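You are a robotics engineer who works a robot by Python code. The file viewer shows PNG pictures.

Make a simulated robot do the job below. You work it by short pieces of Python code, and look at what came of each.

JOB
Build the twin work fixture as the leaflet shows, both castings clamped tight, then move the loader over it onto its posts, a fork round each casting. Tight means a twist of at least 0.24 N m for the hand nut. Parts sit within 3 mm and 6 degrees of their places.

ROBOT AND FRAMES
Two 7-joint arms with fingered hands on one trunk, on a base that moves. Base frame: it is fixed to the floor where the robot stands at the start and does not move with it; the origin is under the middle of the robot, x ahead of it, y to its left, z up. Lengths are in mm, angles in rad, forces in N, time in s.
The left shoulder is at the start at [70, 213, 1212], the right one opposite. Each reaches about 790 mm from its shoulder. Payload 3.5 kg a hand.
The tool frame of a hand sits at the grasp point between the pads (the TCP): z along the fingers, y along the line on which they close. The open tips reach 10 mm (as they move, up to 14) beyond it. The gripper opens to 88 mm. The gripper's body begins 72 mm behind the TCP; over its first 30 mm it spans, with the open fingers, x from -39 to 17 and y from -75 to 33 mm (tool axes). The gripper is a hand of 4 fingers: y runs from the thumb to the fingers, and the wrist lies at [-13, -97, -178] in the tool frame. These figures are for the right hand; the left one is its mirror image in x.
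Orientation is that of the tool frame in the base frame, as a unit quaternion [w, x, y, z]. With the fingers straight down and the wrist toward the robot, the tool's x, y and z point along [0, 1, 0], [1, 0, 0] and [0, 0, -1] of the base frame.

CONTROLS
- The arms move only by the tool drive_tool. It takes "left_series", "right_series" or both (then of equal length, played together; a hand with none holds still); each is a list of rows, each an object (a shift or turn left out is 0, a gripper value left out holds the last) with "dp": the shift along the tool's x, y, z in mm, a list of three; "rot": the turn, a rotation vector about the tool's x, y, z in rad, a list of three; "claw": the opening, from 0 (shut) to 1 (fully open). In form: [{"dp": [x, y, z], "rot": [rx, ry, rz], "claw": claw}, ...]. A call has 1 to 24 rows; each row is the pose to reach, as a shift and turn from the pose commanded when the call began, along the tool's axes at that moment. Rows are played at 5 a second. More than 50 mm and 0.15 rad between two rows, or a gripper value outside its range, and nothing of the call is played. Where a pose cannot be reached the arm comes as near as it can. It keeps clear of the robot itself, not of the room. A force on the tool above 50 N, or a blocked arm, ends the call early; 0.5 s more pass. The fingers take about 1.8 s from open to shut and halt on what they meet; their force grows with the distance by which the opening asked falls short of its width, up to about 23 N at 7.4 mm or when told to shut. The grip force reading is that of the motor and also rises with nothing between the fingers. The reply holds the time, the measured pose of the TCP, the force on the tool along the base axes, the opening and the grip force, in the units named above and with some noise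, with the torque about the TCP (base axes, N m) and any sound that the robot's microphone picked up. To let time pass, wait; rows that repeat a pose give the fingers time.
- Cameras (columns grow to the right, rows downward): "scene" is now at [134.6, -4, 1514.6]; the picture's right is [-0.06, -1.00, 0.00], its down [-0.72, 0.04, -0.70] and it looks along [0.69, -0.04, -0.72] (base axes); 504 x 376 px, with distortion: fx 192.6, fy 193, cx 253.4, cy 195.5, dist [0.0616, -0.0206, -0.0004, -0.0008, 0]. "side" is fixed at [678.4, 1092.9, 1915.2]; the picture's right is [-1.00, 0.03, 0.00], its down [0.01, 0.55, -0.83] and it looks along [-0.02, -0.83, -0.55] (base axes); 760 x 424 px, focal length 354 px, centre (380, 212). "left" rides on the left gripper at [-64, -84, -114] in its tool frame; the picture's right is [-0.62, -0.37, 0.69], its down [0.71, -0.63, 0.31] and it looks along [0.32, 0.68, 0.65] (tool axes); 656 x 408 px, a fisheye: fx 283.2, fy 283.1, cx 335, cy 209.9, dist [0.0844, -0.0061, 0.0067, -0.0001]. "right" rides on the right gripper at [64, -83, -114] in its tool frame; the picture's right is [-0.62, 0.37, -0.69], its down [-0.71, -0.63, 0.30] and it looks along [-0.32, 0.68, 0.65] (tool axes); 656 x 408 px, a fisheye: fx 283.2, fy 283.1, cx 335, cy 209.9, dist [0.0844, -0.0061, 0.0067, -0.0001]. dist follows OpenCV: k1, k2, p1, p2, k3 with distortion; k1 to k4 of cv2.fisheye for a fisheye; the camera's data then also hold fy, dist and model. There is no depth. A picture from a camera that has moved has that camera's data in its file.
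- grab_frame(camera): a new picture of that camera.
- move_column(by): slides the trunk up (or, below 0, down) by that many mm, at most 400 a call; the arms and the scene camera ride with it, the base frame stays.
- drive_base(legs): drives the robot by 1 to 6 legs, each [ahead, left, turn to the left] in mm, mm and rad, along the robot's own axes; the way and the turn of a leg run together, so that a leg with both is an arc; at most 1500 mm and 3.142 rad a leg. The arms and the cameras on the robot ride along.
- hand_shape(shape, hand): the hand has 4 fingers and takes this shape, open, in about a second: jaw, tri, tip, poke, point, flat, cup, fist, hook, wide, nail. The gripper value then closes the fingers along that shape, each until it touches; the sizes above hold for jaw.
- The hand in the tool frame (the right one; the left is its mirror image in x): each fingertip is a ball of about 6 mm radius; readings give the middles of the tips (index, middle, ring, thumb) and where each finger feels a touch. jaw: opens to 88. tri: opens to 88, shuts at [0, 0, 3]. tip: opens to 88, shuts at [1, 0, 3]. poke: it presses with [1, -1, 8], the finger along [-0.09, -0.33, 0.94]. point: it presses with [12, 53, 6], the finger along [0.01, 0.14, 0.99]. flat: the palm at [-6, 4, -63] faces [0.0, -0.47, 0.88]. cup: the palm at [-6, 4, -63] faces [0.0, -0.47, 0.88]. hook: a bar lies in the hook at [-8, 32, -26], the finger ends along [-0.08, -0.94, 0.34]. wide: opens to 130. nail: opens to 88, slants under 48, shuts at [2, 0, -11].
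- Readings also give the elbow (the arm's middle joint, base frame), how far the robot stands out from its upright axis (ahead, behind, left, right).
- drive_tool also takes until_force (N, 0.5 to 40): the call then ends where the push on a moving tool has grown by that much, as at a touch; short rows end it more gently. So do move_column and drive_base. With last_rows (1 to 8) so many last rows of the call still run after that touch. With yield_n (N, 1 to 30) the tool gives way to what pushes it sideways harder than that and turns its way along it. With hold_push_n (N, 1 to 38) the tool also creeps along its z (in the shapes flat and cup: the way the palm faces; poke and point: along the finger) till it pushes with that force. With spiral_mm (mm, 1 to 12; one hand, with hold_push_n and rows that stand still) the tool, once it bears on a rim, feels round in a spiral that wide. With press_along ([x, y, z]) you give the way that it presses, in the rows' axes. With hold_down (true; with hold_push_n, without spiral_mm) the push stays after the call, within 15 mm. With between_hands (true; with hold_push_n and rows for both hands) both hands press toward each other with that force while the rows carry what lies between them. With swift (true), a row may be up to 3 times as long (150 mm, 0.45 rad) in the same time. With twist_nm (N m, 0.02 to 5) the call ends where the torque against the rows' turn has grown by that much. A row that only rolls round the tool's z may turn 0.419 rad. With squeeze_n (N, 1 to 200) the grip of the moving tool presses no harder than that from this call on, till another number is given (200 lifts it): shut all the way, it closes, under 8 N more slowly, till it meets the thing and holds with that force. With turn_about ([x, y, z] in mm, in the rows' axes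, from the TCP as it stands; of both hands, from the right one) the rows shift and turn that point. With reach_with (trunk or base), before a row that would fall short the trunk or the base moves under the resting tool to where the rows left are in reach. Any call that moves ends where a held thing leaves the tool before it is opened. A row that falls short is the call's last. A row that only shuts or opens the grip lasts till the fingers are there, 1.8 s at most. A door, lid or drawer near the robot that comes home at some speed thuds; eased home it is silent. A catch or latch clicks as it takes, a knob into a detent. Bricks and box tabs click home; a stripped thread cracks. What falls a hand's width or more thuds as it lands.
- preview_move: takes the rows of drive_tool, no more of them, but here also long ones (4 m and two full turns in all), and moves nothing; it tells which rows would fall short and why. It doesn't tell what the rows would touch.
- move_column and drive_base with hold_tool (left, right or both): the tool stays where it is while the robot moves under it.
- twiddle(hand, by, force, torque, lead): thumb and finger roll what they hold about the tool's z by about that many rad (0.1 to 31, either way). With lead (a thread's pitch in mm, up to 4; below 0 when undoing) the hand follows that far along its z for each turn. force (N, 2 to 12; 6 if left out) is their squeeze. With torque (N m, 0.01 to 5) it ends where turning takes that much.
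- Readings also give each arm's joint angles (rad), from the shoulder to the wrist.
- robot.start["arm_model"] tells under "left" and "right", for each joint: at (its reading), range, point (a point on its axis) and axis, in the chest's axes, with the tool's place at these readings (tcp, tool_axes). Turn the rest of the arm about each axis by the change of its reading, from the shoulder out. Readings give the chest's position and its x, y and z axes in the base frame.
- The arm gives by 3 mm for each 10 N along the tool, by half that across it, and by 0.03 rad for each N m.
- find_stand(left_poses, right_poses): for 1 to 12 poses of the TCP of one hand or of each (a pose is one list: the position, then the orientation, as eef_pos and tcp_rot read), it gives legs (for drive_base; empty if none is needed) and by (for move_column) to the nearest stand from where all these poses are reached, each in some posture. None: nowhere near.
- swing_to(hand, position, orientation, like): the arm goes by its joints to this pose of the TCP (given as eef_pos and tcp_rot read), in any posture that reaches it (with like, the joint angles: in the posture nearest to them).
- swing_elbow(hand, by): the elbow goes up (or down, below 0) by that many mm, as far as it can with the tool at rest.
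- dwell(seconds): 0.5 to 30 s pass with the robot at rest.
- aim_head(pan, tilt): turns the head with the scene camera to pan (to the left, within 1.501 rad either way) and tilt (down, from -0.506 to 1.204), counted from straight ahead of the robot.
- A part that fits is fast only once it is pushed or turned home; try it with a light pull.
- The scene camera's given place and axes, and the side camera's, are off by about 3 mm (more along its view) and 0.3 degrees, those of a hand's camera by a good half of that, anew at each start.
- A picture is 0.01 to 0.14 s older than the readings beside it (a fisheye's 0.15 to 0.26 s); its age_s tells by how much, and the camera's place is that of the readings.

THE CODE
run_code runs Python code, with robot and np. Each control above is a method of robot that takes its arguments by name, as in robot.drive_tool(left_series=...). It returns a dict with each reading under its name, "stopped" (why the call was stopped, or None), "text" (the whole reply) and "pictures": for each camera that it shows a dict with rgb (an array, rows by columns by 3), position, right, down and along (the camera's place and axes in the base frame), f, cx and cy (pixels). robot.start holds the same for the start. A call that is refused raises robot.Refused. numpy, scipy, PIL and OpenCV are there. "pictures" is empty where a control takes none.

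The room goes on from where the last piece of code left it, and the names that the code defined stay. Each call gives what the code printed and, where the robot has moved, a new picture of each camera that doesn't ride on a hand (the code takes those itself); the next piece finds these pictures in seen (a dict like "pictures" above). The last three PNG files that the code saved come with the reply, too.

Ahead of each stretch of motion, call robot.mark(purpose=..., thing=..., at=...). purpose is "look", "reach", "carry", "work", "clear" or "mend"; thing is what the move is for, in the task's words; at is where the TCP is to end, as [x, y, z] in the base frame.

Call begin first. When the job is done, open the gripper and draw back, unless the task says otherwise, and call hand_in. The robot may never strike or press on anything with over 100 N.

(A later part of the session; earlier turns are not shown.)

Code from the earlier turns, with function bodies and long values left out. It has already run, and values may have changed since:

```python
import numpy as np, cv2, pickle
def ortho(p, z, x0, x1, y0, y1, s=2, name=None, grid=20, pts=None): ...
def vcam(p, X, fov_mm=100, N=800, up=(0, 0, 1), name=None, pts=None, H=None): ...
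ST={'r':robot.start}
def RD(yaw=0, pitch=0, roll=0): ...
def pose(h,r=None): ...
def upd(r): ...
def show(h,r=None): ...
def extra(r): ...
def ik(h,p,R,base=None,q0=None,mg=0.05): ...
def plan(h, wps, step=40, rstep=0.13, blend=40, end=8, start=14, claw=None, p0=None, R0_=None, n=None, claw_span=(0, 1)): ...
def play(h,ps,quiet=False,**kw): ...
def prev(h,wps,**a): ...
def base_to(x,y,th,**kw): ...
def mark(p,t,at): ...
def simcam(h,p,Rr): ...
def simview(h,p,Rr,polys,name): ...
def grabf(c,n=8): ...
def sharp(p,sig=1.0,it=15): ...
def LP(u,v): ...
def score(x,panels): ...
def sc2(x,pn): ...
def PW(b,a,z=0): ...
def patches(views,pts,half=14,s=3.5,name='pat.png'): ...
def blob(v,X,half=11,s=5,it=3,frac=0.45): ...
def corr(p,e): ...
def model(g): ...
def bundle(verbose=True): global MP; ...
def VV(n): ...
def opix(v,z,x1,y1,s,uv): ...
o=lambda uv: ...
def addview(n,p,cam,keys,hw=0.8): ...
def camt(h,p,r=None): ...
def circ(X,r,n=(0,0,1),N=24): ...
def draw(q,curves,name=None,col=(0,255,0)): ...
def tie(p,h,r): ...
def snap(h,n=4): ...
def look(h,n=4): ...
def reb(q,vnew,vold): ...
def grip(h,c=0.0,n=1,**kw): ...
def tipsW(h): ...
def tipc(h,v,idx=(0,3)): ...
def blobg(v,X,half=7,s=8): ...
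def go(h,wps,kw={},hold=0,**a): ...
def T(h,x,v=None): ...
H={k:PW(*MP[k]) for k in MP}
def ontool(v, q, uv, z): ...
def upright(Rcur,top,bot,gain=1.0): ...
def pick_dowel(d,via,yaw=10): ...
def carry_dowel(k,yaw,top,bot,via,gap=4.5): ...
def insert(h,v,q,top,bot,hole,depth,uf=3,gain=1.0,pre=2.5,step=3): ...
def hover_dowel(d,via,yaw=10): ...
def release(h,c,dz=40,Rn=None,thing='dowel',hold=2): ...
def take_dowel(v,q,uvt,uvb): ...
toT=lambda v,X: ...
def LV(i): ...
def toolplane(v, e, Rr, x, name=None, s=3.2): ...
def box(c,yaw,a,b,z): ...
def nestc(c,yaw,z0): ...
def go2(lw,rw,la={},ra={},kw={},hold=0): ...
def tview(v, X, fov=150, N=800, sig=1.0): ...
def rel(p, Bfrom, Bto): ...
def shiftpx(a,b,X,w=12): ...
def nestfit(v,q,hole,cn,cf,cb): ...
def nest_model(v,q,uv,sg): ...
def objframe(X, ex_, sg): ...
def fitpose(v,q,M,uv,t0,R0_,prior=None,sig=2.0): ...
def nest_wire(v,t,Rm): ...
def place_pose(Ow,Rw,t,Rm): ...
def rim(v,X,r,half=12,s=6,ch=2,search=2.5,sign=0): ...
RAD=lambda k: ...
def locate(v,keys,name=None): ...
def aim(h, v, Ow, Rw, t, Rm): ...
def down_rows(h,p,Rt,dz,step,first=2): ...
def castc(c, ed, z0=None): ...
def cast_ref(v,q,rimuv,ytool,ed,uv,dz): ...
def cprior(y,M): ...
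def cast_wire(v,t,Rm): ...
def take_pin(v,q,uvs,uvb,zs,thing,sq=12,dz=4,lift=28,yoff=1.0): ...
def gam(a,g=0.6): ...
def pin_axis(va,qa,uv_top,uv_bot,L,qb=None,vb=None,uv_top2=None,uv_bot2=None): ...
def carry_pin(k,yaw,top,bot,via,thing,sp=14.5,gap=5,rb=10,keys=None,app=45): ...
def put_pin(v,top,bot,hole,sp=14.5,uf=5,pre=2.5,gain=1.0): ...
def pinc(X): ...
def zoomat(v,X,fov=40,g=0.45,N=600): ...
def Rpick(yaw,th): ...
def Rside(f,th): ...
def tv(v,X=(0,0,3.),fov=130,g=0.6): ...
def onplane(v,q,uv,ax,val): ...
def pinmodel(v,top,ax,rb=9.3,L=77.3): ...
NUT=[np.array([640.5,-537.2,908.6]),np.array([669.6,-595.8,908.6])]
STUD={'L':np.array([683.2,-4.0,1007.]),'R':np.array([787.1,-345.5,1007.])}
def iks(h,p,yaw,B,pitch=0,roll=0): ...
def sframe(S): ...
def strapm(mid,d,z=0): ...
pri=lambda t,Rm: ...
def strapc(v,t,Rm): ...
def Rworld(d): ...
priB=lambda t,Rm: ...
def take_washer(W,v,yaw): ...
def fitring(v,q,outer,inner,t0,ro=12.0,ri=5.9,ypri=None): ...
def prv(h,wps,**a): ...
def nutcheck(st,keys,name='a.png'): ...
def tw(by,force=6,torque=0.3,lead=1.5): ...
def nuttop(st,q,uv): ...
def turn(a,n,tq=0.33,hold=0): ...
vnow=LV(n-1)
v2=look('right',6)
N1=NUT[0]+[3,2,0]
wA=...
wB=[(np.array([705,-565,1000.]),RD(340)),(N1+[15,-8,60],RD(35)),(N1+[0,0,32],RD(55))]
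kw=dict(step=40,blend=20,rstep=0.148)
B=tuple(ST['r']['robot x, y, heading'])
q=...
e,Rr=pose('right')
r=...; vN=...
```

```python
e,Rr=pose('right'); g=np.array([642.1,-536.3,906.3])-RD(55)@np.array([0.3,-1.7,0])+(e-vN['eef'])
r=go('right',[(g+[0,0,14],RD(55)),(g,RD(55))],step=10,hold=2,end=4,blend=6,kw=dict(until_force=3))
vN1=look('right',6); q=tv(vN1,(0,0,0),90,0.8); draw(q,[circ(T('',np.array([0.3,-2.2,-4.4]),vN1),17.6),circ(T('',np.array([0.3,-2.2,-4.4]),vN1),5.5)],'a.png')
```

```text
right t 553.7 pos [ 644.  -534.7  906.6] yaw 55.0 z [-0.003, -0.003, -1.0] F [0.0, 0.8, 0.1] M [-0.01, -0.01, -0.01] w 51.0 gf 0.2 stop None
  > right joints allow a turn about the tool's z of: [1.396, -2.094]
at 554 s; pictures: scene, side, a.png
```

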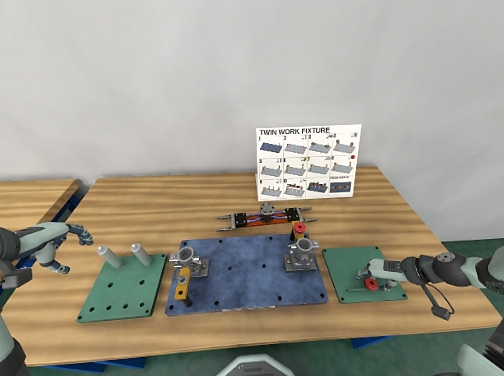

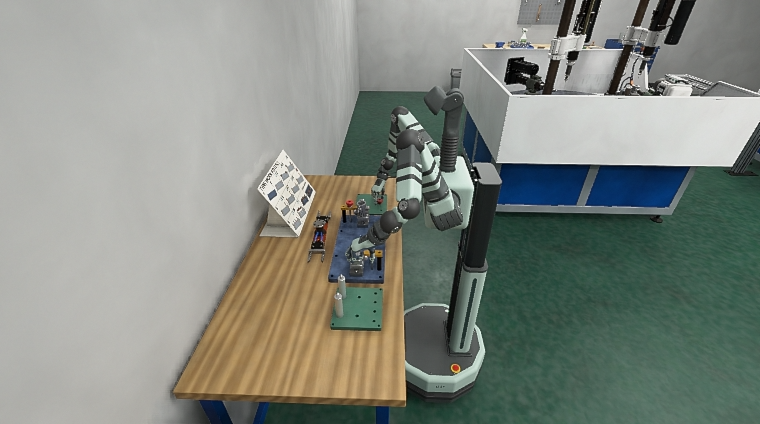

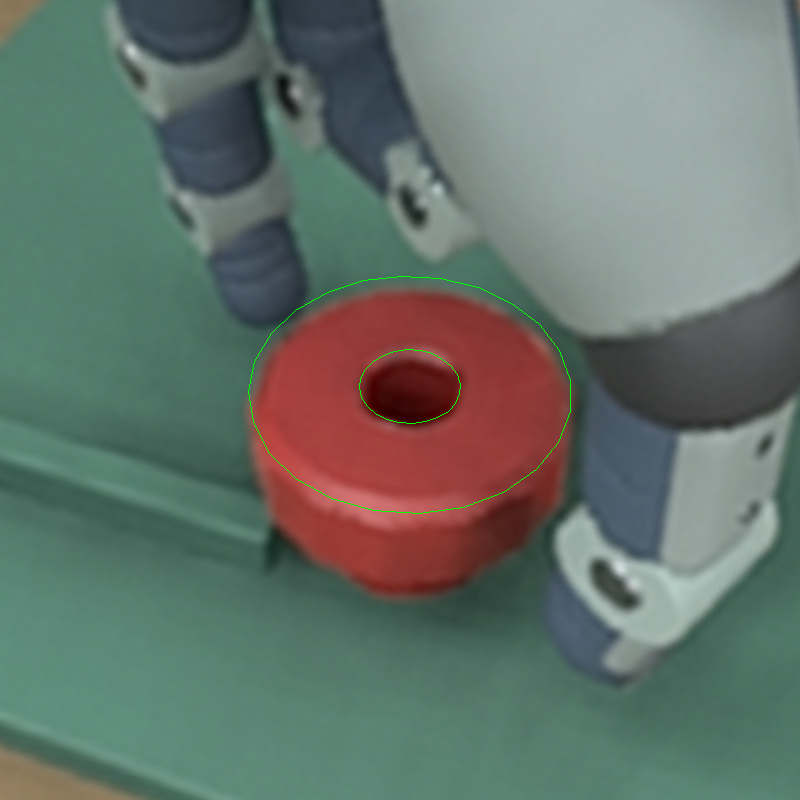

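```python
r=grip('right',0.0,2,squeeze_n=8)
e,Rr=pose('right'); mark('carry','hand nut',STUD['L']+[0,0,14])
BN=(290,-30,-0.06); Bc=tuple(ST['r']['robot x, y, heading'])
Rw_=RD(90); nb=np.array([0.3,-2.2,19.3]); p=STUD['L']+[0,0,14]-Rw_@nb+[2.4,0,0]; pr=rel(p,BN,Bc); print(pr)
wps=[(e+[0,0,35],None),(np.array([675,-520,1015.]),RD(64)),(np.array([728,-420,1066.]),RD(75)),(np.array([733,-250,1062.]),RD(85)),(pr,Rw_)]
kw=dict(step=42,blend=25)
if prv('right',wps,**kw):
    r=go('right',wps,**kw)
    if 'out of reach' not in r['text']:
        base_to(*BN)
        vS=look('right',6); vS2=locate(locate(vS,'F0 F1'),'F0 F1'); print(vS2['eef']-vS['eef'],T('',nb,vS2),ST['r']['right_touch'])
        qc_=tv(vS2,(0,0,3),55,0.7); draw(qc_,[],'b.png')
        q=tv(vS2,(0,0,20),90,0.8); draw(q,[circ(T('',nb-[0,0,23.7],vS2),5.5),circ(STUD['L'],4.8),circ(STUD['L']-[0,0,12.5],12),circ(H['K0']+[0.5,0,89],4.5)],'a.png')
        vl=look('left',6); qL=vcam(sharp(vl,0.8,8),STUD['L']+[0,0,10],80,800); qL['rgb']=gam(qL['rgb'],0.7); draw(qL,[circ(T('',nb,vS2),11),circ(T('',nb-[0,0,23.7],vS2),5.5),circ(STUD['L'],4.8),circ(H['K0']+[0.5,0,89],4.5)],'c.png')
```

```text
right t 555.6 pos [ 644.  -534.7  906.7] yaw 55.0 z [-0.005, -0.003, -1.0] F [-1.0, 0.3, 0.3] M [-0.04, -0.01, -0.01] w 27.1 gf 8.4 stop None
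  > right_touch: [[0.1, 15.4, 2.1], -, -, [1.3, -17.8, 1.5]]
  > right joints allow a turn about the tool's z of: [1.396, -2.094]
  tips [[0.0, 19.0, 3.7], [-7.1, -2.7, -46.1], [-21.3, -6.0, -51.0], [0.1, -22.3, 1.6]]
[ 724.41 -126.68 1040.3 ]
16 every row is in reach
right t 559.9 pos [ 723.8 -127.6 1038.5] yaw 89.8 z [0.002, -0.0, -1.0] F [1.1, 0.2, -0.5] M [-0.01, 0.01, -0.01] w 26.5 gf 7.8 stop None
  > right_touch: [[0.0, 14.2, 3.0], -, -, [0.1, -18.2, 3.7]]
  > right joints allow a turn about the tool's z of: [0.698, -1.745]
base [289.7, -23.3, -0.059] None
  > right_touch: [[-1.0, 15.7, 4.0], -, -, [0.6, -16.9, 2.9]]
locate [-2.8   1.58  0.61  1.14  0.77 -0.78] res mm [('F0', [-0.4, -0.3]), ('F1', [0.3, 0.0])]
locate [-0.15 -0.02  0.32  0.19  0.07 -0.84] res mm [('F0', [-0.3, -0.1]), ('F1', [0.2, 0.0])]
[-2.92  1.61  0.98] [ 681.64   -3.31 1019.7 ] [[-1.0, 15.7, 4.0], None, None, [0.6, -16.9, 2.9]]
at 562 s; pictures: scene, side, b.png, a.png, c.png
```

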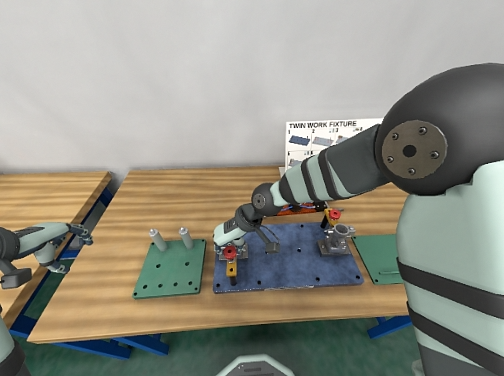

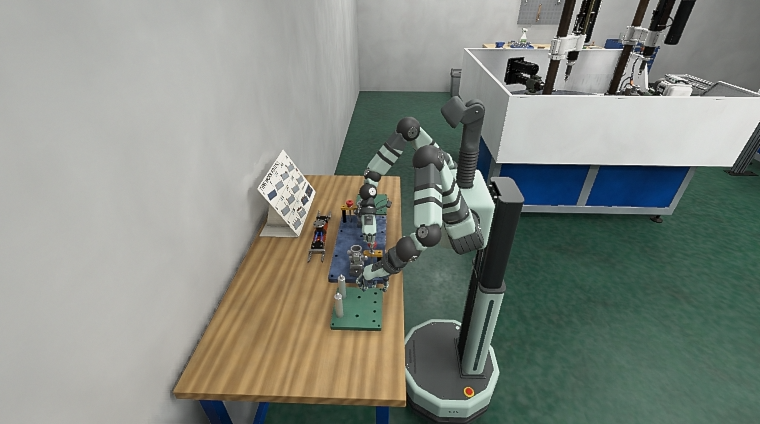

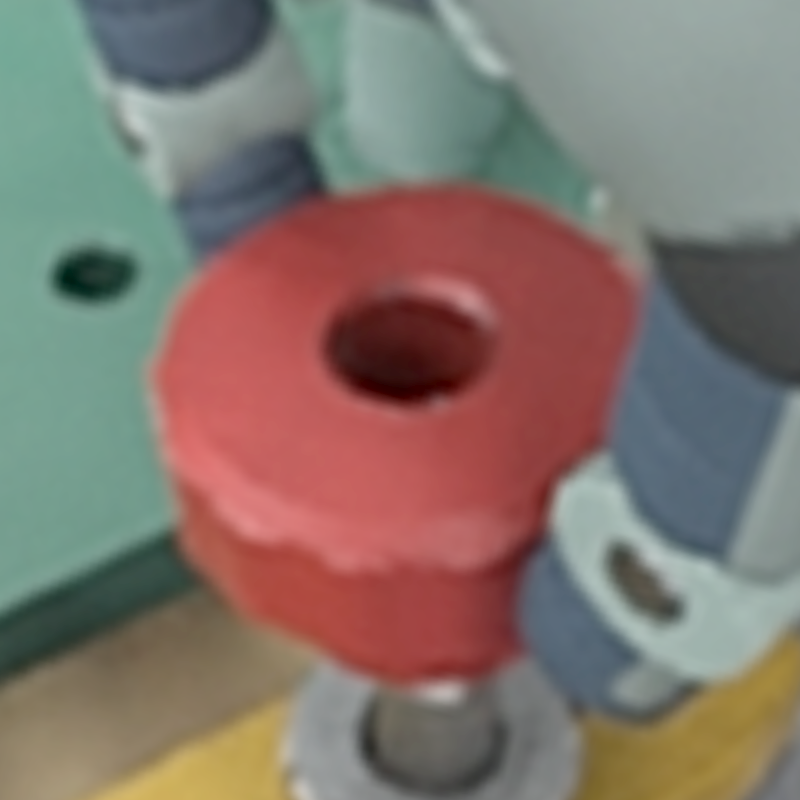

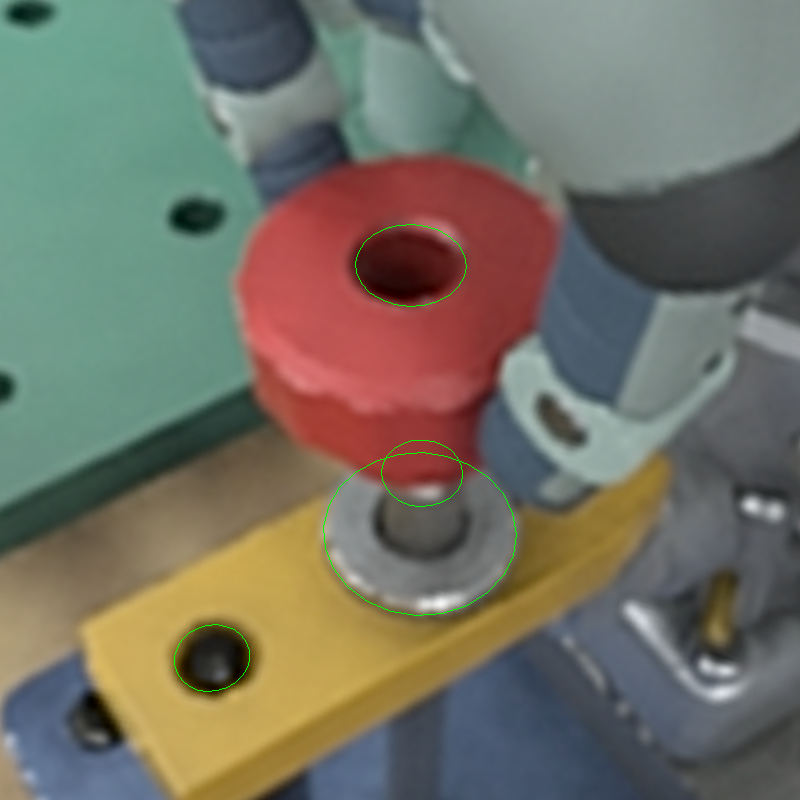

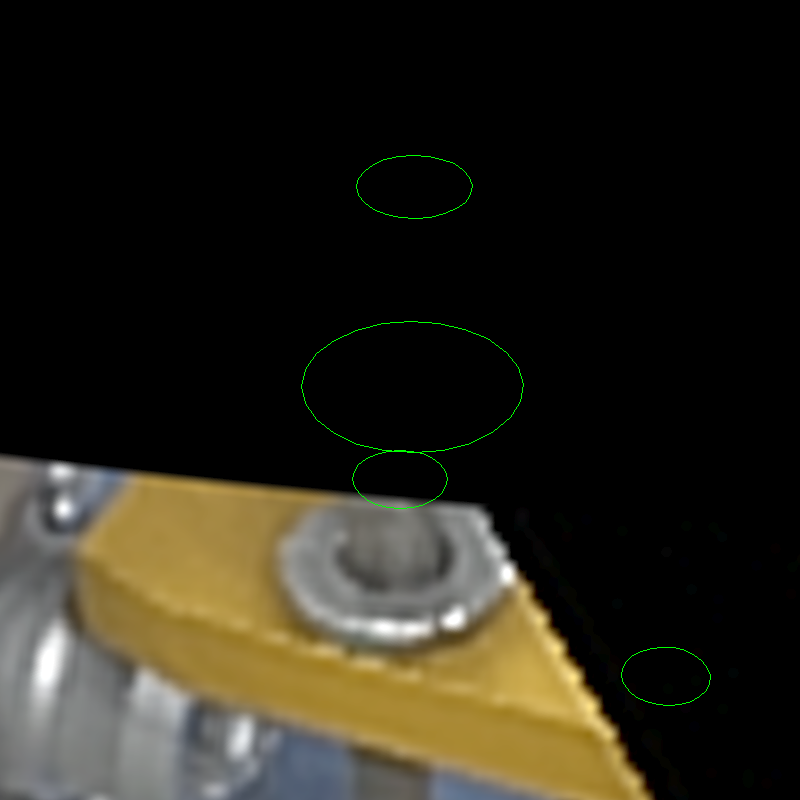

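```python
cN=onplane(vS2,qc_,(411,343),1,-2.0); nb=cN+[0,0,23.7]; X=T('',nb,vS2); print(cN,X)
sh=STUD['L']+[0.4,0.1,0]-X; gap=-sh[2]
e,Rr=pose('right'); p=e+[sh[0],sh[1],0]
ps=[[p-[0,0,dz],Rr,None] for dz in [4,gap-4]+list(np.arange(gap-2,gap+10.1,1.5))]
r=play('right',ps,until_force=3)
v_,q_=nutcheck('L','F0 F1'); print(T('',cN,v_))
```

```text
[ 0.6  -2.   -4.84] [ 681.34   -3.1  1020.13]
right t 563.5 pos [ 688.1   -3.6 1027.6] yaw 89.9 z [0.006, -0.004, -1.0] F [0.2, -0.4, 1.1] M [0.0, -0.04, -0.01] w 25.3 gf 7.8 stop stopped in row 6 (right hand): the force on the tool changed by as much as was asked; the commanded pose now lies on the row's line, as far along as the tool got
  > right_touch: [[-0.6, 16.1, 4.2], -, -, [-0.3, -16.6, 2.5]]
  > right joints allow a turn about the tool's z of: [0.698, -1.745]
  > stopped in row 6 (right hand): the force on the tool changed by as much as was asked; the commanded pose now lies on the row's line, as far along as the tool got
locate [-2.21 -0.35  0.06 -0.07  0.74 -1.1 ] res mm [('F0', [-0.3, -0.1]), ('F1', [0.3, 0.1])]
locate [-0.12 -0.04  0.11  0.1   0.06 -1.01] res mm [('F0', [-0.3, -0.0]), ('F1', [0.2, 0.0])]
[ 685.22   -6.1  1032.56]
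at 564 s; pictures: scene, side, a.png
```

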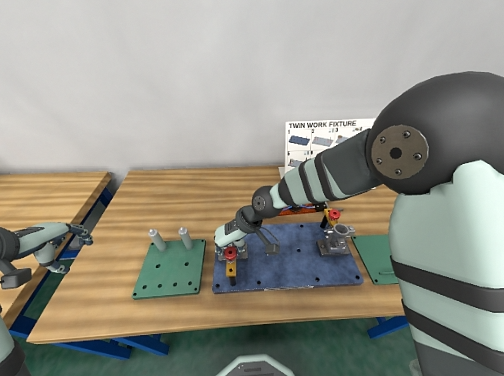

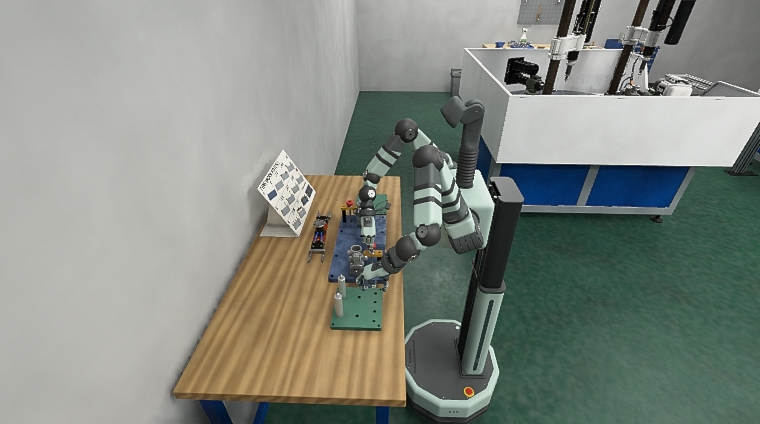

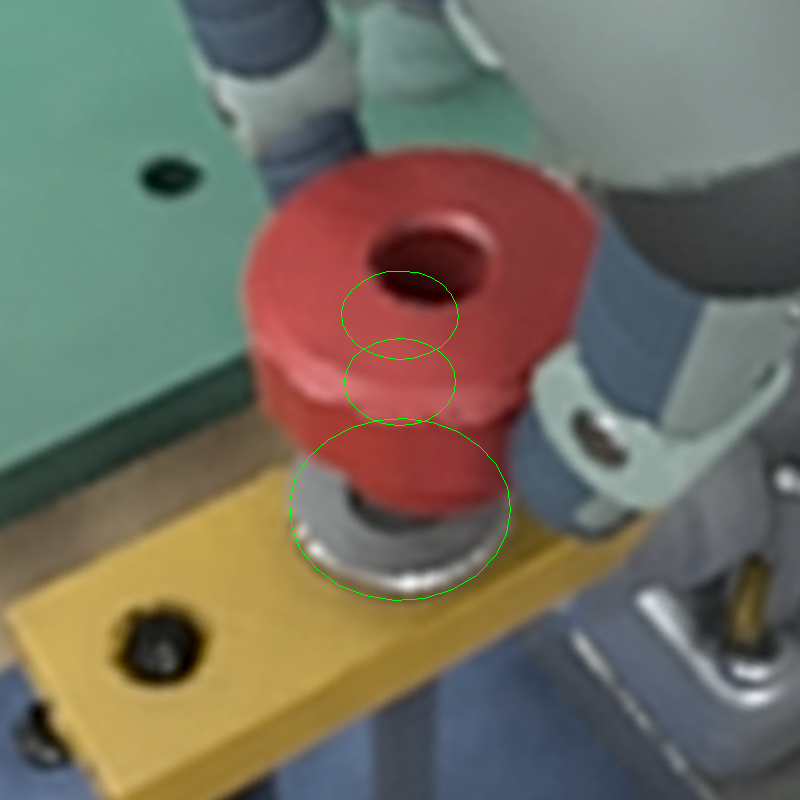

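```python
cN=onplane(v_,q_,(430,260),1,-1.6); X=T('',cN,v_); print(cN,X)
sh=STUD['L']+[0.2,0.0,0]-X
e,Rr=pose('right'); p=e+[sh[0],sh[1],2.5]
ps=[[e+[0,0,2.5],Rr,None],[p,Rr,None],[p,Rr,None]]+[[p-[0,0,dz],Rr,None] for dz in np.arange(1.5,15,1.5)]
r=play('right',ps,until_force=3)
v_,q_=nutcheck('L','F0 F1'); print(T('',cN,v_))
```

```text
[ 0.51 -1.6  -4.8 ] [ 685.32   -5.7  1032.52]
right t 566.2 pos [ 686.1   -1.1 1020.9] yaw 89.9 z [0.008, -0.002, -1.0] F [-0.1, 0.0, 0.4] M [0.03, -0.02, 0.02] w 25.9 gf 8.1 stop stopped in row 11 (right hand): the force on the tool changed by as much as was asked; the commanded pose now lies on the row's line, as far along as the tool got
  > right_touch: [[0.2, 15.1, 4.2], -, -, [-0.4, -18.1, 1.9]]
  > right joints allow a turn about the tool's z of: [0.698, -1.571]
  > stopped in row 11 (right hand): the force on the tool changed by as much as was asked; the commanded pose now lies on the row's line, as far along as the tool got
locate [-2.31 -0.1   0.12  0.17  0.72 -2.19] res mm [('F0', [-0.7, -0.2]), ('F1', [0.5, 0.1])]
locate [-0.22 -0.07  0.23  0.19  0.11 -2.05] res mm [('F0', [-0.7, -0.2]), ('F1', [0.3, 0.1])]
[ 683.28   -3.09 1026.02]
at 566 s; pictures: scene, side, a.png
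```

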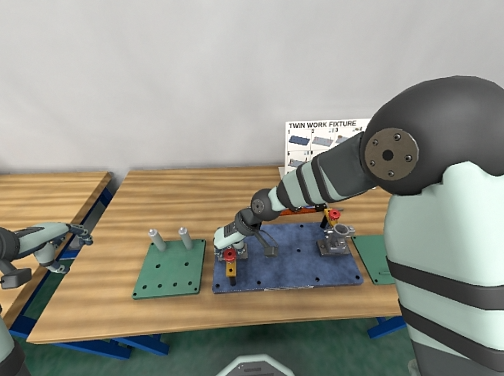

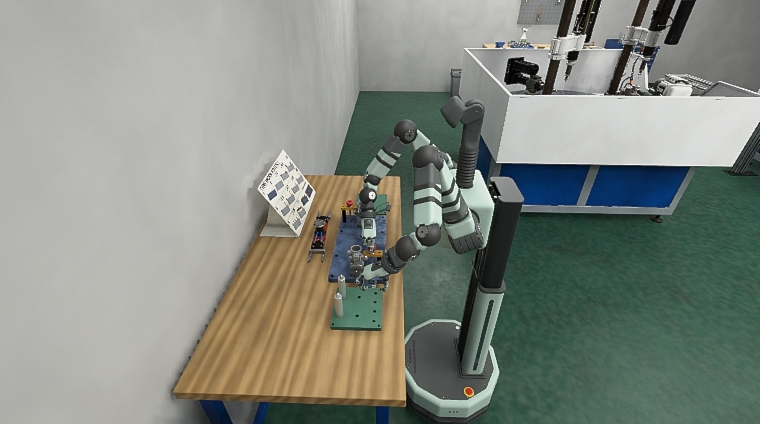

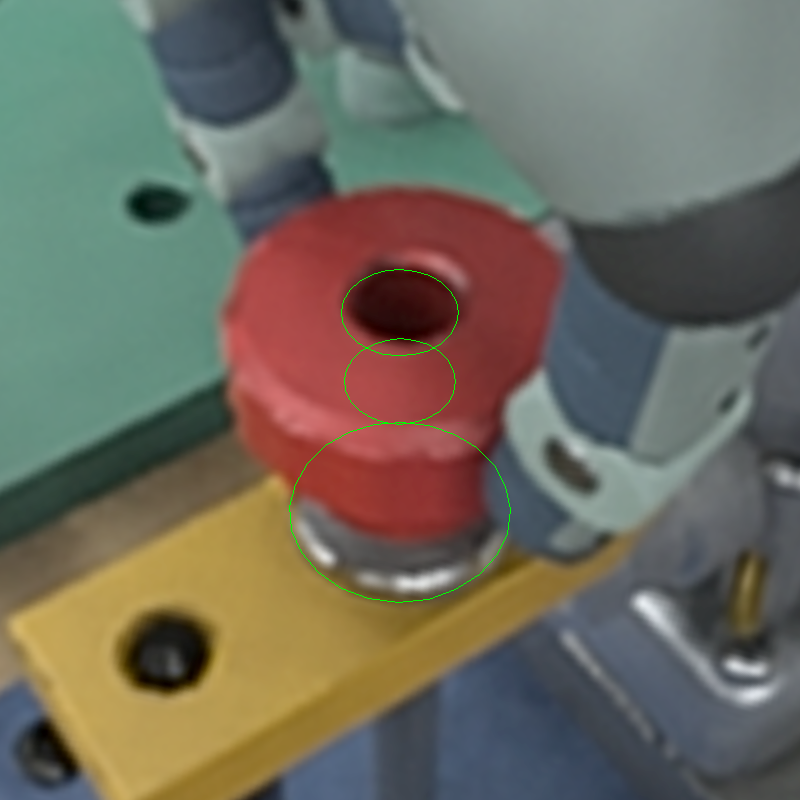

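```python
nuttop('L',q_,(407,299))
mark('work','hand nut',STUD['L']+[0,0,8])
r=upd(robot.twiddle(hand='right',by=14.0,force=6,lead=1.5))
L=r['text'].split('\n'); print(r['clock'],r['right_eef_pos'],r['right_grip_width'],L[-4:],r['stopped']); show('right')
v_,q_=nutcheck('L','F0 F1')
```

```text
nut top [ 683.71   -4.41 1026.76] lateral 0.6510484442050458
611.9 [685.4, -0.9, 1017.8] 34.3 ['chest axes: [[0.9982, -0.0598, -0.0026], [0.0598, 0.9982, -0.001], [0.0026, 0.0008, 1.0]]', 'head pan, tilt: [-0.061, 0.798]', 'fingers rolled: 13.963', 'strokes: 23'] None
right t 611.9 pos [ 685.4   -0.9 1017.8] yaw 89.9 z [0.008, -0.004, -1.0] F [-0.1, 0.5, 0.5] M [0.03, 0.0, 0.03] w 34.3 gf 0.1 stop None
locate [-2.36 -0.54  0.28 -0.11  0.7  -0.62] res mm [('F0', [-0.2, -0.1]), ('F1', [0.2, 0.1])]
locate [-0.08 -0.09  0.22  0.1   0.03 -0.74] res mm [('F0', [-0.2, -0.1]), ('F1', [0.1, 0.0])]
at 612 s; pictures: scene, side, a.png
```

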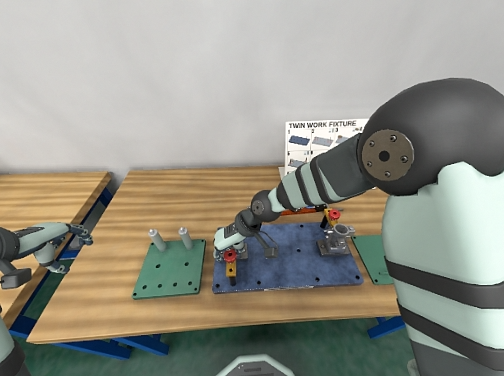

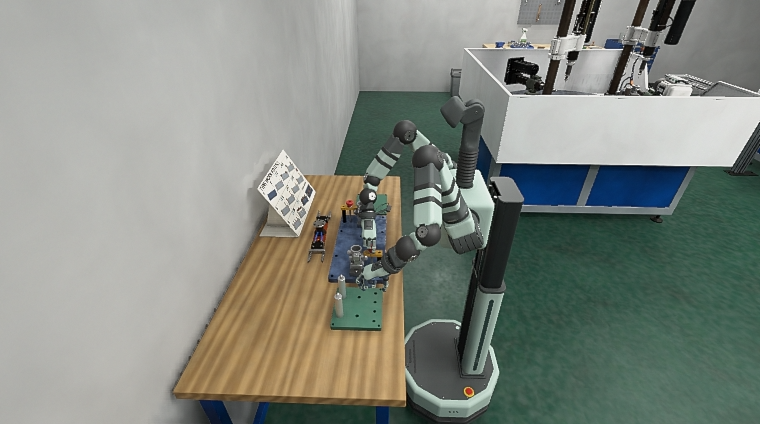

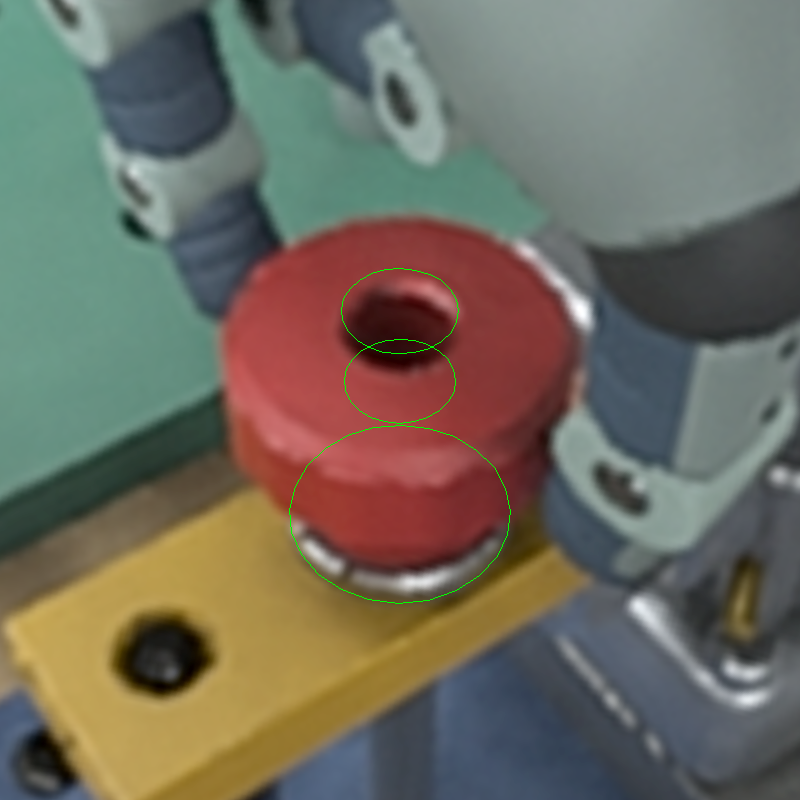

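```python
X=nuttop('L',q_,(402,325)); ct=toT(v_,np.r_[STUD['L'][:2]+[0.2,-0.1],X[2]]); print(ct)
dp=[ct[0],ct[1]+0.8,0.8]
print(robot.preview_move(right_series=[{'rot':[0,0,a]} for a in (-0.3,-0.6,-0.87,-0.5,0,0.4,0.8,1.1,1.4)])['text'][:300])
r=upd(robot.drive_tool(right_series=[{'dp':dp,'claw':43/88},{'dp':dp,'claw':43/88}])); show('right')
def stroke(back,fwd,sq=16,tq=0.3,first=False):
    nb_=int(np.ceil(back/0.4)); nf=int(np.ceil(fwd/0.3)); rows=[] if first else [{'claw':43/88}]
    rows+=[{'rot':[0,0,-back*(i+1)/nb_]} for i in range(nb_)]+[{'rot':[0,0,-back],'claw':0.0}]
    rows+=[{'rot':[0,0,-back+fwd*(i+1)/nf]} for i in range(nf)]
    r=upd(robot.drive_tool(right_series=rows,squeeze_n=sq,twist_nm=tq)); show('right'); extra(r); return r
r=stroke(0.85,2.0,first=True)
v=look('right',4); q=tv(v,(0,0,0),90,0.8); draw(q,[circ(T('',np.array([0,-0.8,-5]),v),5.5)],'a.png')
```

```text
nut top [ 683.35   -4.12 1022.97] lateral 0.18961397267006141
[-0.45 -2.5  -4.7 ]
every row is in reach
right fingertips at the last pose, as now bent (base frame): [[706.0, 10.0, 1013.0], [684.0, -8.0, 1060.0], [683.0, -22.0, 1067.0], [662.0, -12.0, 1015.0]]
right t 612.7 pos [ 685.1   -2.8 1016.8] yaw 89.9 z [0.008, -0.004, -1.0] F [0.2, 0.7, 0.3] M [0.0, 0.0, 0.01] w 42.2 gf 0.0 stop None
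right t 616.5 pos [ 684.7   -2.2 1016.4] yaw 24.3 z [0.012, -0.008, -1.0] F [-1.0, -0.5, 0.7] M [-0.03, 0.05, 0.03] w 26.1 gf 15.5 stop None
  > right_touch: [[0.8, 15.3, 2.7], -, -, [-0.4, -16.0, 2.3]]
  > right joints allow a turn about the tool's z of: [0.175, -2.793]
at 616 s; pictures: scene, side, a.png
```

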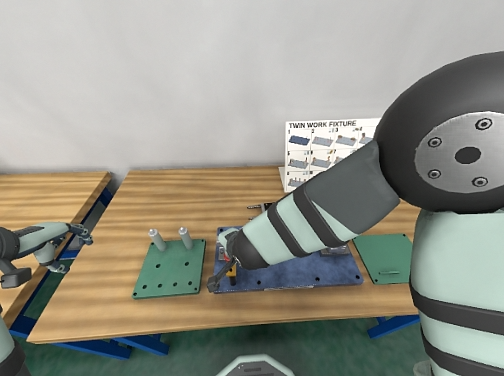

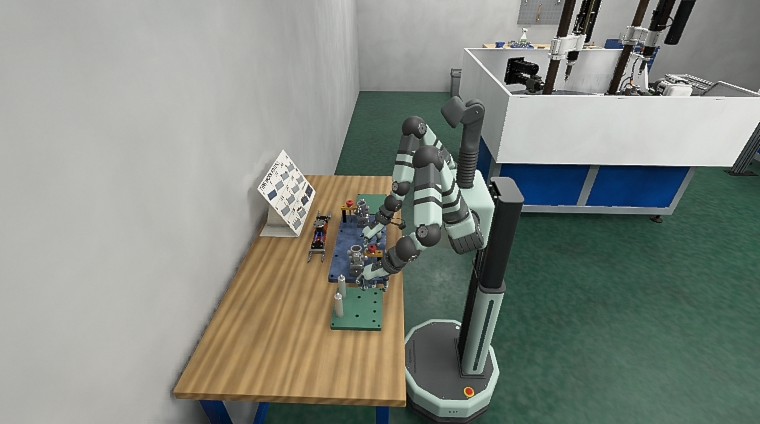

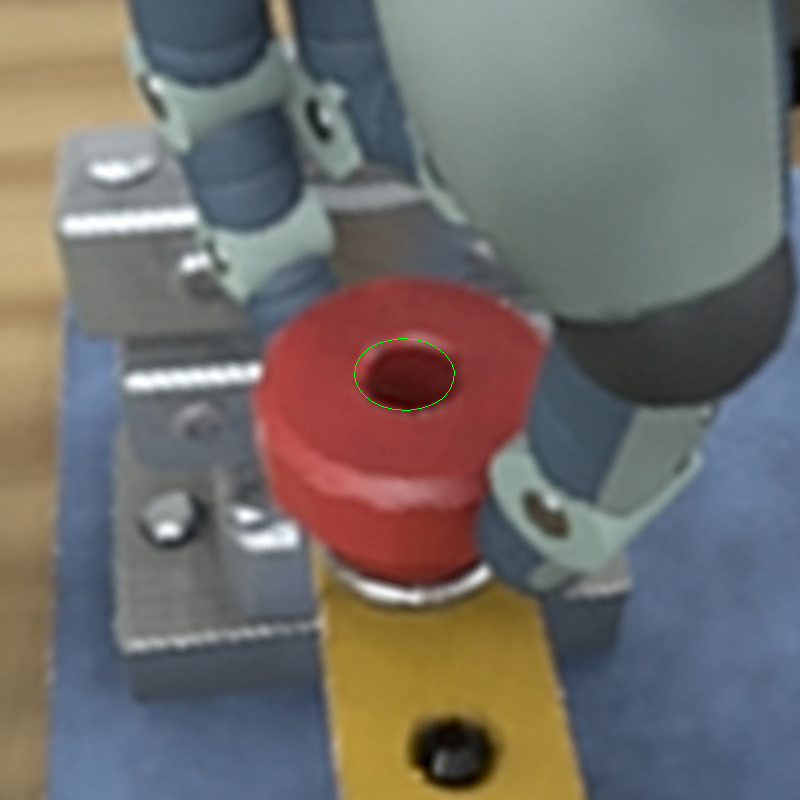

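```python
for k in range(6):
    r=stroke(2.2,2.2)
    if r['stopped'] or r['right_moment'][2]>0.15 or 'out of reach' in r['text']: break
print(k,r['right_fingertips'])
v=look('right',4); q=tv(v,(0,0,0),90,0.8); draw(q,[circ(T('',np.array([0,-0.8,-4]),v),5.5)],'a.png')
```

```text
right t 622.2 pos [ 685.1   -2.7 1016. ] yaw 23.9 z [0.015, -0.007, -1.0] F [-1.6, 0.4, 0.1] M [-0.01, 0.04, 0.05] w 26.5 gf 16.1 stop None
  > right_touch: [[1.8, 16.0, 3.3], -, -, [1.1, -16.4, 2.2]]
  > right joints allow a turn about the tool's z of: [0.175, -2.793]
right t 628.3 pos [ 684.6   -2.  1016.5] yaw 24.2 z [0.012, -0.003, -1.0] F [-4.3, 2.2, -0.3] M [0.01, 0.05, 0.1] w 25.8 gf 15.8 stop None
  > right_touch: [[2.6, 16.2, 3.0], -, -, [-0.4, -15.9, 1.9]]
  > right joints allow a turn about the tool's z of: [0.175, -2.793]
right t 634.4 pos [ 692.4  -15.5 1017. ] yaw 23.4 z [0.024, -0.006, -1.0] F [13.0, -16.0, 0.9] M [0.0, -0.03, -0.11] w 18.5 gf 16.7 stop None
  > right_touch: [[4.5, 10.9, 1.6], -, -, [-0.5, -6.9, 0.2]]
  > right joints allow a turn about the tool's z of: [0.175, -2.793]
right t 641.1 pos [ 696.7   -4.8 1018.3] yaw 23.8 z [0.022, -0.003, -1.0] F [19.3, -4.5, -0.1] M [0.03, -0.05, -0.08] w 10.1 gf 16.2 stop None
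  > right_touch: [[5.3, 6.5, 2.8], -, -, [-4.5, -0.2, -1.1]]
  > right joints allow a turn about the tool's z of: [0.175, -2.793]
right t 647.8 pos [ 684.4   -2.3 1016.4] yaw 106.3 z [0.001, -0.006, -1.0] F [-2.3, 1.2, 1.7] M [-0.01, 0.03, 0.35] w 26.1 gf 16.0 stop stopped in row 12 (right hand): the torque grew by the amount asked; the commanded pose is now the measured one
  > right_touch: [[3.0, 16.9, 3.5], -, -, [-3.1, -16.7, 1.5]]
  > right joints allow a turn about the tool's z of: [1.571, -1.396]
  > stopped in row 12 (right hand): the torque grew by the amount asked; the commanded pose is now the measured one
4 [[4.2, 18.8, 4.5], [-6.9, -3.1, -48.5], [-21.2, -3.4, -55.0], [-4.3, -19.9, 1.2]]
at 648 s; pictures: scene, side, a.png
```

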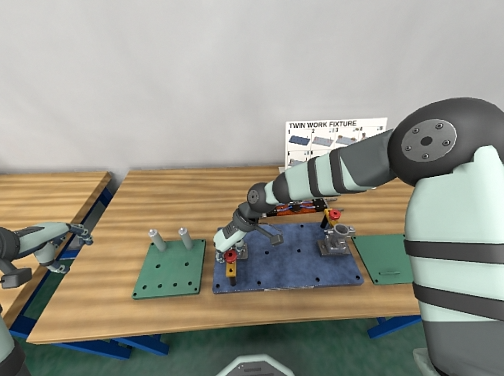

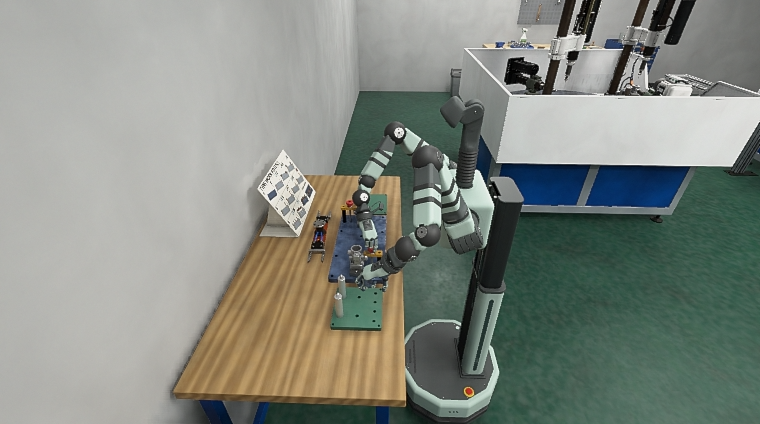

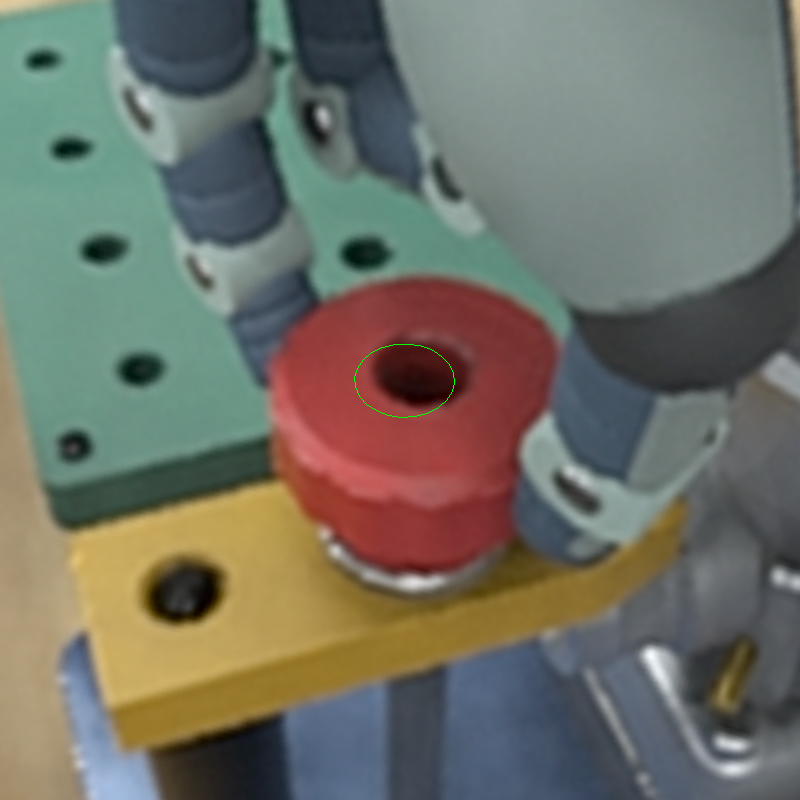

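```python
def RsideL(f,th):
    fv=np.array([np.cos(np.radians(f)),np.sin(np.radians(f)),0]); y=np.array([-fv[1],fv[0],0]); t=np.radians(th)
    z=np.cos(t)*fv+np.sin(t)*np.array([0,0,-1.]); return np.column_stack([np.cross(y,z),y,z])
print(RsideL(-30,30))
POST=[np.array([797.3,142,992.5]),np.array([803,232,992.5])]
q0=np.array(ST['r']['left_joint angles']); print(q0,ST['r']['left_eef_pos'])
def ikl(p,R,B):
    best=None
    for qq in (q0,np.array([1.4,0.7,1.2,1.4,0,-0.8,-0.5]),np.array([1.8,0.2,0.7,1.6,0.3,0,-0.5]),np.array([1.5,0.0,1.2,1.6,0.3,0.5,0.5])):
        q,er,el=ik('left',p,R,B,qq)
        if best is None or er<best[1]-0.05: best=(q,er,el)
    return best
for B in [(290,-23,-0.06),(290,-130,-0.06),(290,-230,-0.06)]:
    for nm,p in (('P0',POST[0]-[0,0,25]),('P1',POST[1]-[0,0,25]),('H2',H['H2']+[0,0,72]),('H3',H['H3']+[0,0,72])):
        out=[]
        for f in (-15,-30,-45,-60):
            q,er,el=ikl(p,RsideL(f,30),B); out.append((f,round(er),q[[1,3,4,5]].round(1).tolist()))
        print(B[1],nm,out)
```

```text
[[-0.43  0.5   0.75]
 [ 0.25  0.87 -0.43]
 [-0.87  0.   -0.5 ]]
[ 2.68 -0.14 -1.23  2.35 -1.12 -0.19 -0.68] [678.6, 315.8, 1119.7]
-23 P0 [(-15, 0, [0.3, 2.2, -1.3, 2.0]), (-30, 0, [0.3, 2.2, -1.4, 1.6]), (-45, 0, [0.2, 2.2, -1.3, 1.3]), (-60, 0, [0.3, 2.1, -1.4, 0.9])]
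-23 P1 [(-15, 0, [0.5, 2.2, -1.4, 1.7]), (-30, 0, [0.6, 2.2, -1.0, 1.3]), (-45, 0, [0.4, 2.2, -1.3, 1.0]), (-60, 0, [0.5, 2.0, -1.3, 0.6])]
-23 H2 [(-15, 55, [0.1, 1.8, -0.0, 2.0]), (-30, 17, [0.1, 1.9, -0.0, 2.0]), (-45, 0, [-0.2, 1.9, -1.3, 2.0]), (-60, 0, [0.1, 2.0, -1.4, 1.6])]
-23 H3 [(-15, 37, [-0.4, 1.3, 0.0, 2.0]), (-30, 4, [-0.3, 1.4, -0.0, 2.0]), (-45, 0, [-0.3, 1.5, -1.2, 1.9]), (-60, 0, [-0.1, 1.7, -1.0, 1.5])]
-130 P0 [(-15, 0, [0.6, 2.2, -1.4, 1.6]), (-30, 0, [0.5, 2.2, -1.2, 1.3]), (-45, 0, [0.5, 2.1, -1.4, 0.9]), (-60, 0, [0.6, 2.0, -1.3, 0.5])]
-130 P1 [(-15, 0, [1.1, 2.2, -0.4, 1.2]), (-30, 0, [0.6, 2.1, -1.1, 1.0]), (-45, 0, [0.7, 2.0, -1.2, 0.6]), (-60, 0, [0.8, 1.8, -1.2, 0.3])]
-130 H2 [(-15, 48, [0.4, 2.1, -0.0, 2.0]), (-30, 10, [0.4, 2.2, -0.0, 2.0]), (-45, 0, [-0.2, 2.3, -1.4, 1.8]), (-60, 0, [-0.2, 2.3, -1.4, 1.5])]
-130 H3 [(-15, 58, [0.1, 1.8, -0.0, 2.0]), (-30, 20, [0.1, 1.9, -0.0, 2.0]), (-45, 0, [-0.1, 2.0, -1.2, 2.0]), (-60, 0, [0.0, 2.1, -1.4, 1.6])]
-230 P0 [(-15, 0, [1.0, 2.2, -0.5, 1.2]), (-30, 0, [0.7, 2.1, -1.1, 0.9]), (-45, 0, [0.8, 1.9, -1.2, 0.6]), (-60, 0, [0.9, 1.7, -1.2, 0.2])]
-230 P1 [(-15, 0, [0.9, 2.0, -0.5, 0.9]), (-30, 0, [0.9, 1.9, -0.9, 0.6]), (-45, 0, [1.0, 1.7, -1.0, 0.3]), (-60, 0, [1.1, 1.4, -1.0, -0.1])]
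-230 H2 [(-15, 26, [0.7, 2.3, -0.0, 2.0]), (-30, 0, [-0.2, 2.4, -1.4, 1.9]), (-45, 0, [-0.4, 2.4, -1.1, 1.6]), (-60, 0, [0.7, 2.4, -1.4, 0.9])]
-230 H3 [(-15, 53, [0.4, 2.1, -0.0, 2.0]), (-30, 14, [0.4, 2.2, -0.0, 2.0]), (-45, 0, [-0.2, 2.3, -1.4, 1.9]), (-60, 0, [-0.3, 2.3, -1.4, 1.5])]
at 648 s; pictures: none, as the robot has not moved
```

```python
for B in [(290,-23,-0.06),(290,-100,-0.06),(220,-100,-0.06),(220,-175,-0.06)]:
    for nm,p in (('P0',POST[0]-[0,0,22]),('P1',POST[1]-[0,0,22]),('H2',H['H2']+[0,0,74]),('H3',H['H3']+[0,0,74]),('H3up',H['H3']+[0,0,150]),('mid',np.array([800,0,1075.]))):
        out=[]
        for f in (-30,-45,-60):
            q,er,el=ikl(p,RsideL(f,45),B); out.append((f,round(er),q[[0,1,3,4,5]].round(1).tolist()))
        print(B[:2],nm,out)
```

```text
(290, -23) P0 [(-30, 0, [2.2, -0.4, 2.3, 0.7, 0.7]), (-45, 0, [2.2, -0.3, 2.3, 0.0, 1.0]), (-60, 0, [2.2, -0.1, 2.2, -0.9, 0.9])]
(290, -23) P1 [(-30, 0, [2.2, -0.3, 2.3, 0.1, 0.9]), (-45, 0, [2.2, 0.1, 2.2, -0.7, 0.9]), (-60, 0, [2.2, 0.2, 2.1, -1.0, 0.7])]
(290, -23) H2 [(-30, 27, [1.0, 0.1, 1.9, -0.0, 2.0]), (-45, 0, [1.0, 0.2, 2.0, -0.2, 1.9]), (-60, 0, [2.1, -0.4, 2.0, 1.2, 0.7])]
(290, -23) H3 [(-30, 13, [1.0, -0.3, 1.4, 0.0, 2.0]), (-45, 0, [1.0, -0.2, 1.6, -0.1, 1.9]), (-60, 0, [1.0, -0.0, 1.7, -0.0, 1.6])]
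(290, -23) H3up [(-30, 39, [1.1, -0.3, 1.5, 0.0, 2.0]), (-45, 6, [1.0, -0.2, 1.7, -0.0, 2.0]), (-60, 6, [2.0, -0.4, 1.7, 1.4, 0.6])]
(290, -23) mid [(-30, 0, [2.6, -0.4, 2.1, 0.9, 0.2]), (-45, 0, [2.7, -0.4, 2.2, 0.6, 0.4]), (-60, 0, [2.7, -0.4, 2.3, 0.0, 0.6])]
(290, -100) P0 [(-30, 0, [2.2, -0.4, 2.3, 0.2, 0.9]), (-45, 0, [2.2, 0.0, 2.3, -0.6, 1.0]), (-60, 0, [2.2, 0.2, 2.2, -1.1, 0.7])]
(290, -100) P1 [(-30, 0, [2.3, 0.2, 2.2, -0.3, 0.9]), (-45, 0, [2.2, 0.3, 2.1, -0.9, 0.7]), (-60, 0, [2.2, 0.5, 2.0, -1.0, 0.4])]
(290, -100) H2 [(-30, 18, [2.1, -0.4, 2.1, 1.4, 0.3]), (-45, 0, [2.1, -0.4, 2.2, 1.4, 0.6]), (-60, 0, [2.2, -0.4, 2.3, 0.9, 0.8])]
(290, -100) H3 [(-30, 28, [1.0, 0.0, 1.8, -0.0, 2.0]), (-45, 0, [1.0, 0.1, 1.9, -0.2, 1.9]), (-60, 0, [2.0, -0.4, 1.9, 1.3, 0.7])]
(290, -100) H3up [(-30, 41, [2.2, -0.4, 1.8, 1.4, 0.1]), (-45, 13, [2.2, -0.4, 1.9, 1.4, 0.3]), (-60, 0, [2.4, -0.4, 2.0, 1.1, 0.4])]
(290, -100) mid [(-30, 0, [2.7, -0.4, 2.3, 0.7, 0.3]), (-45, 0, [2.7, -0.4, 2.4, 0.2, 0.6]), (-60, 0, [2.6, -0.4, 2.3, -0.5, 0.7])]
(220, -100) P0 [(-30, 0, [2.2, -0.2, 2.0, 0.2, 0.7]), (-45, 0, [2.2, 0.1, 2.0, -0.3, 0.8]), (-60, 0, [2.1, 0.2, 1.9, -0.8, 0.6])]
(220, -100) P1 [(-30, 0, [2.2, 0.2, 2.0, -0.1, 0.7]), (-45, 0, [2.2, 0.3, 1.9, -0.6, 0.6]), (-60, 0, [2.1, 0.4, 1.7, -0.9, 0.4])]
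(220, -100) H2 [(-30, 0, [1.2, 0.3, 1.9, -0.8, 2.0]), (-45, 0, [2.2, -0.4, 2.0, 1.0, 0.6]), (-60, 0, [2.3, -0.4, 2.1, 0.4, 0.7])]
(220, -100) H3 [(-30, 0, [1.0, -0.1, 1.6, -0.2, 1.9]), (-45, 0, [1.8, -0.4, 1.5, 1.4, 0.6]), (-60, 0, [2.1, -0.4, 1.8, 0.9, 0.6])]
(220, -100) H3up [(-30, 16, [1.1, -0.1, 1.6, 0.0, 2.0]), (-45, 0, [2.2, -0.4, 1.7, 1.3, 0.4]), (-60, 0, [2.4, -0.4, 1.9, 0.8, 0.4])]
(220, -100) mid [(-30, 0, [2.6, -0.4, 2.0, 0.5, 0.3]), (-45, 0, [2.6, -0.4, 2.1, 0.1, 0.4]), (-60, 0, [2.5, -0.4, 2.1, -0.5, 0.5])]
(220, -175) P0 [(-30, 0, [2.2, 0.1, 2.0, -0.0, 0.7]), (-45, 0, [2.2, 0.3, 1.9, -0.6, 0.7]), (-60, 0, [2.1, 0.4, 1.8, -0.9, 0.4])]
(220, -175) P1 [(-30, 0, [2.2, 0.4, 1.8, -0.3, 0.6]), (-45, 0, [2.2, 0.5, 1.7, -0.7, 0.4]), (-60, 0, [2.1, 0.6, 1.5, -0.9, 0.2])]
(220, -175) H2 [(-30, 0, [1.4, 0.4, 2.0, -1.3, 2.0]), (-45, 0, [2.3, -0.4, 2.2, 0.7, 0.7]), (-60, 0, [2.3, -0.4, 2.2, 0.0, 0.9])]
(220, -175) H3 [(-30, 0, [1.0, 0.2, 1.8, -0.2, 1.9]), (-45, 0, [2.1, -0.4, 1.9, 1.1, 0.5]), (-60, 0, [2.2, -0.4, 2.0, 0.6, 0.7])]
(220, -175) H3up [(-30, 0, [2.2, -0.4, 1.8, 1.4, 0.2]), (-45, 0, [2.4, -0.4, 2.0, 0.9, 0.3]), (-60, 0, [2.6, -0.4, 2.1, 0.5, 0.5])]
(220, -175) mid [(-30, 0, [2.6, -0.4, 2.1, 0.2, 0.4]), (-45, 0, [2.5, -0.4, 2.1, -0.3, 0.5]), (-60, 0, [2.4, -0.2, 2.0, -0.7, 0.5])]
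at 648 s; pictures: none, as the robot has not moved
```

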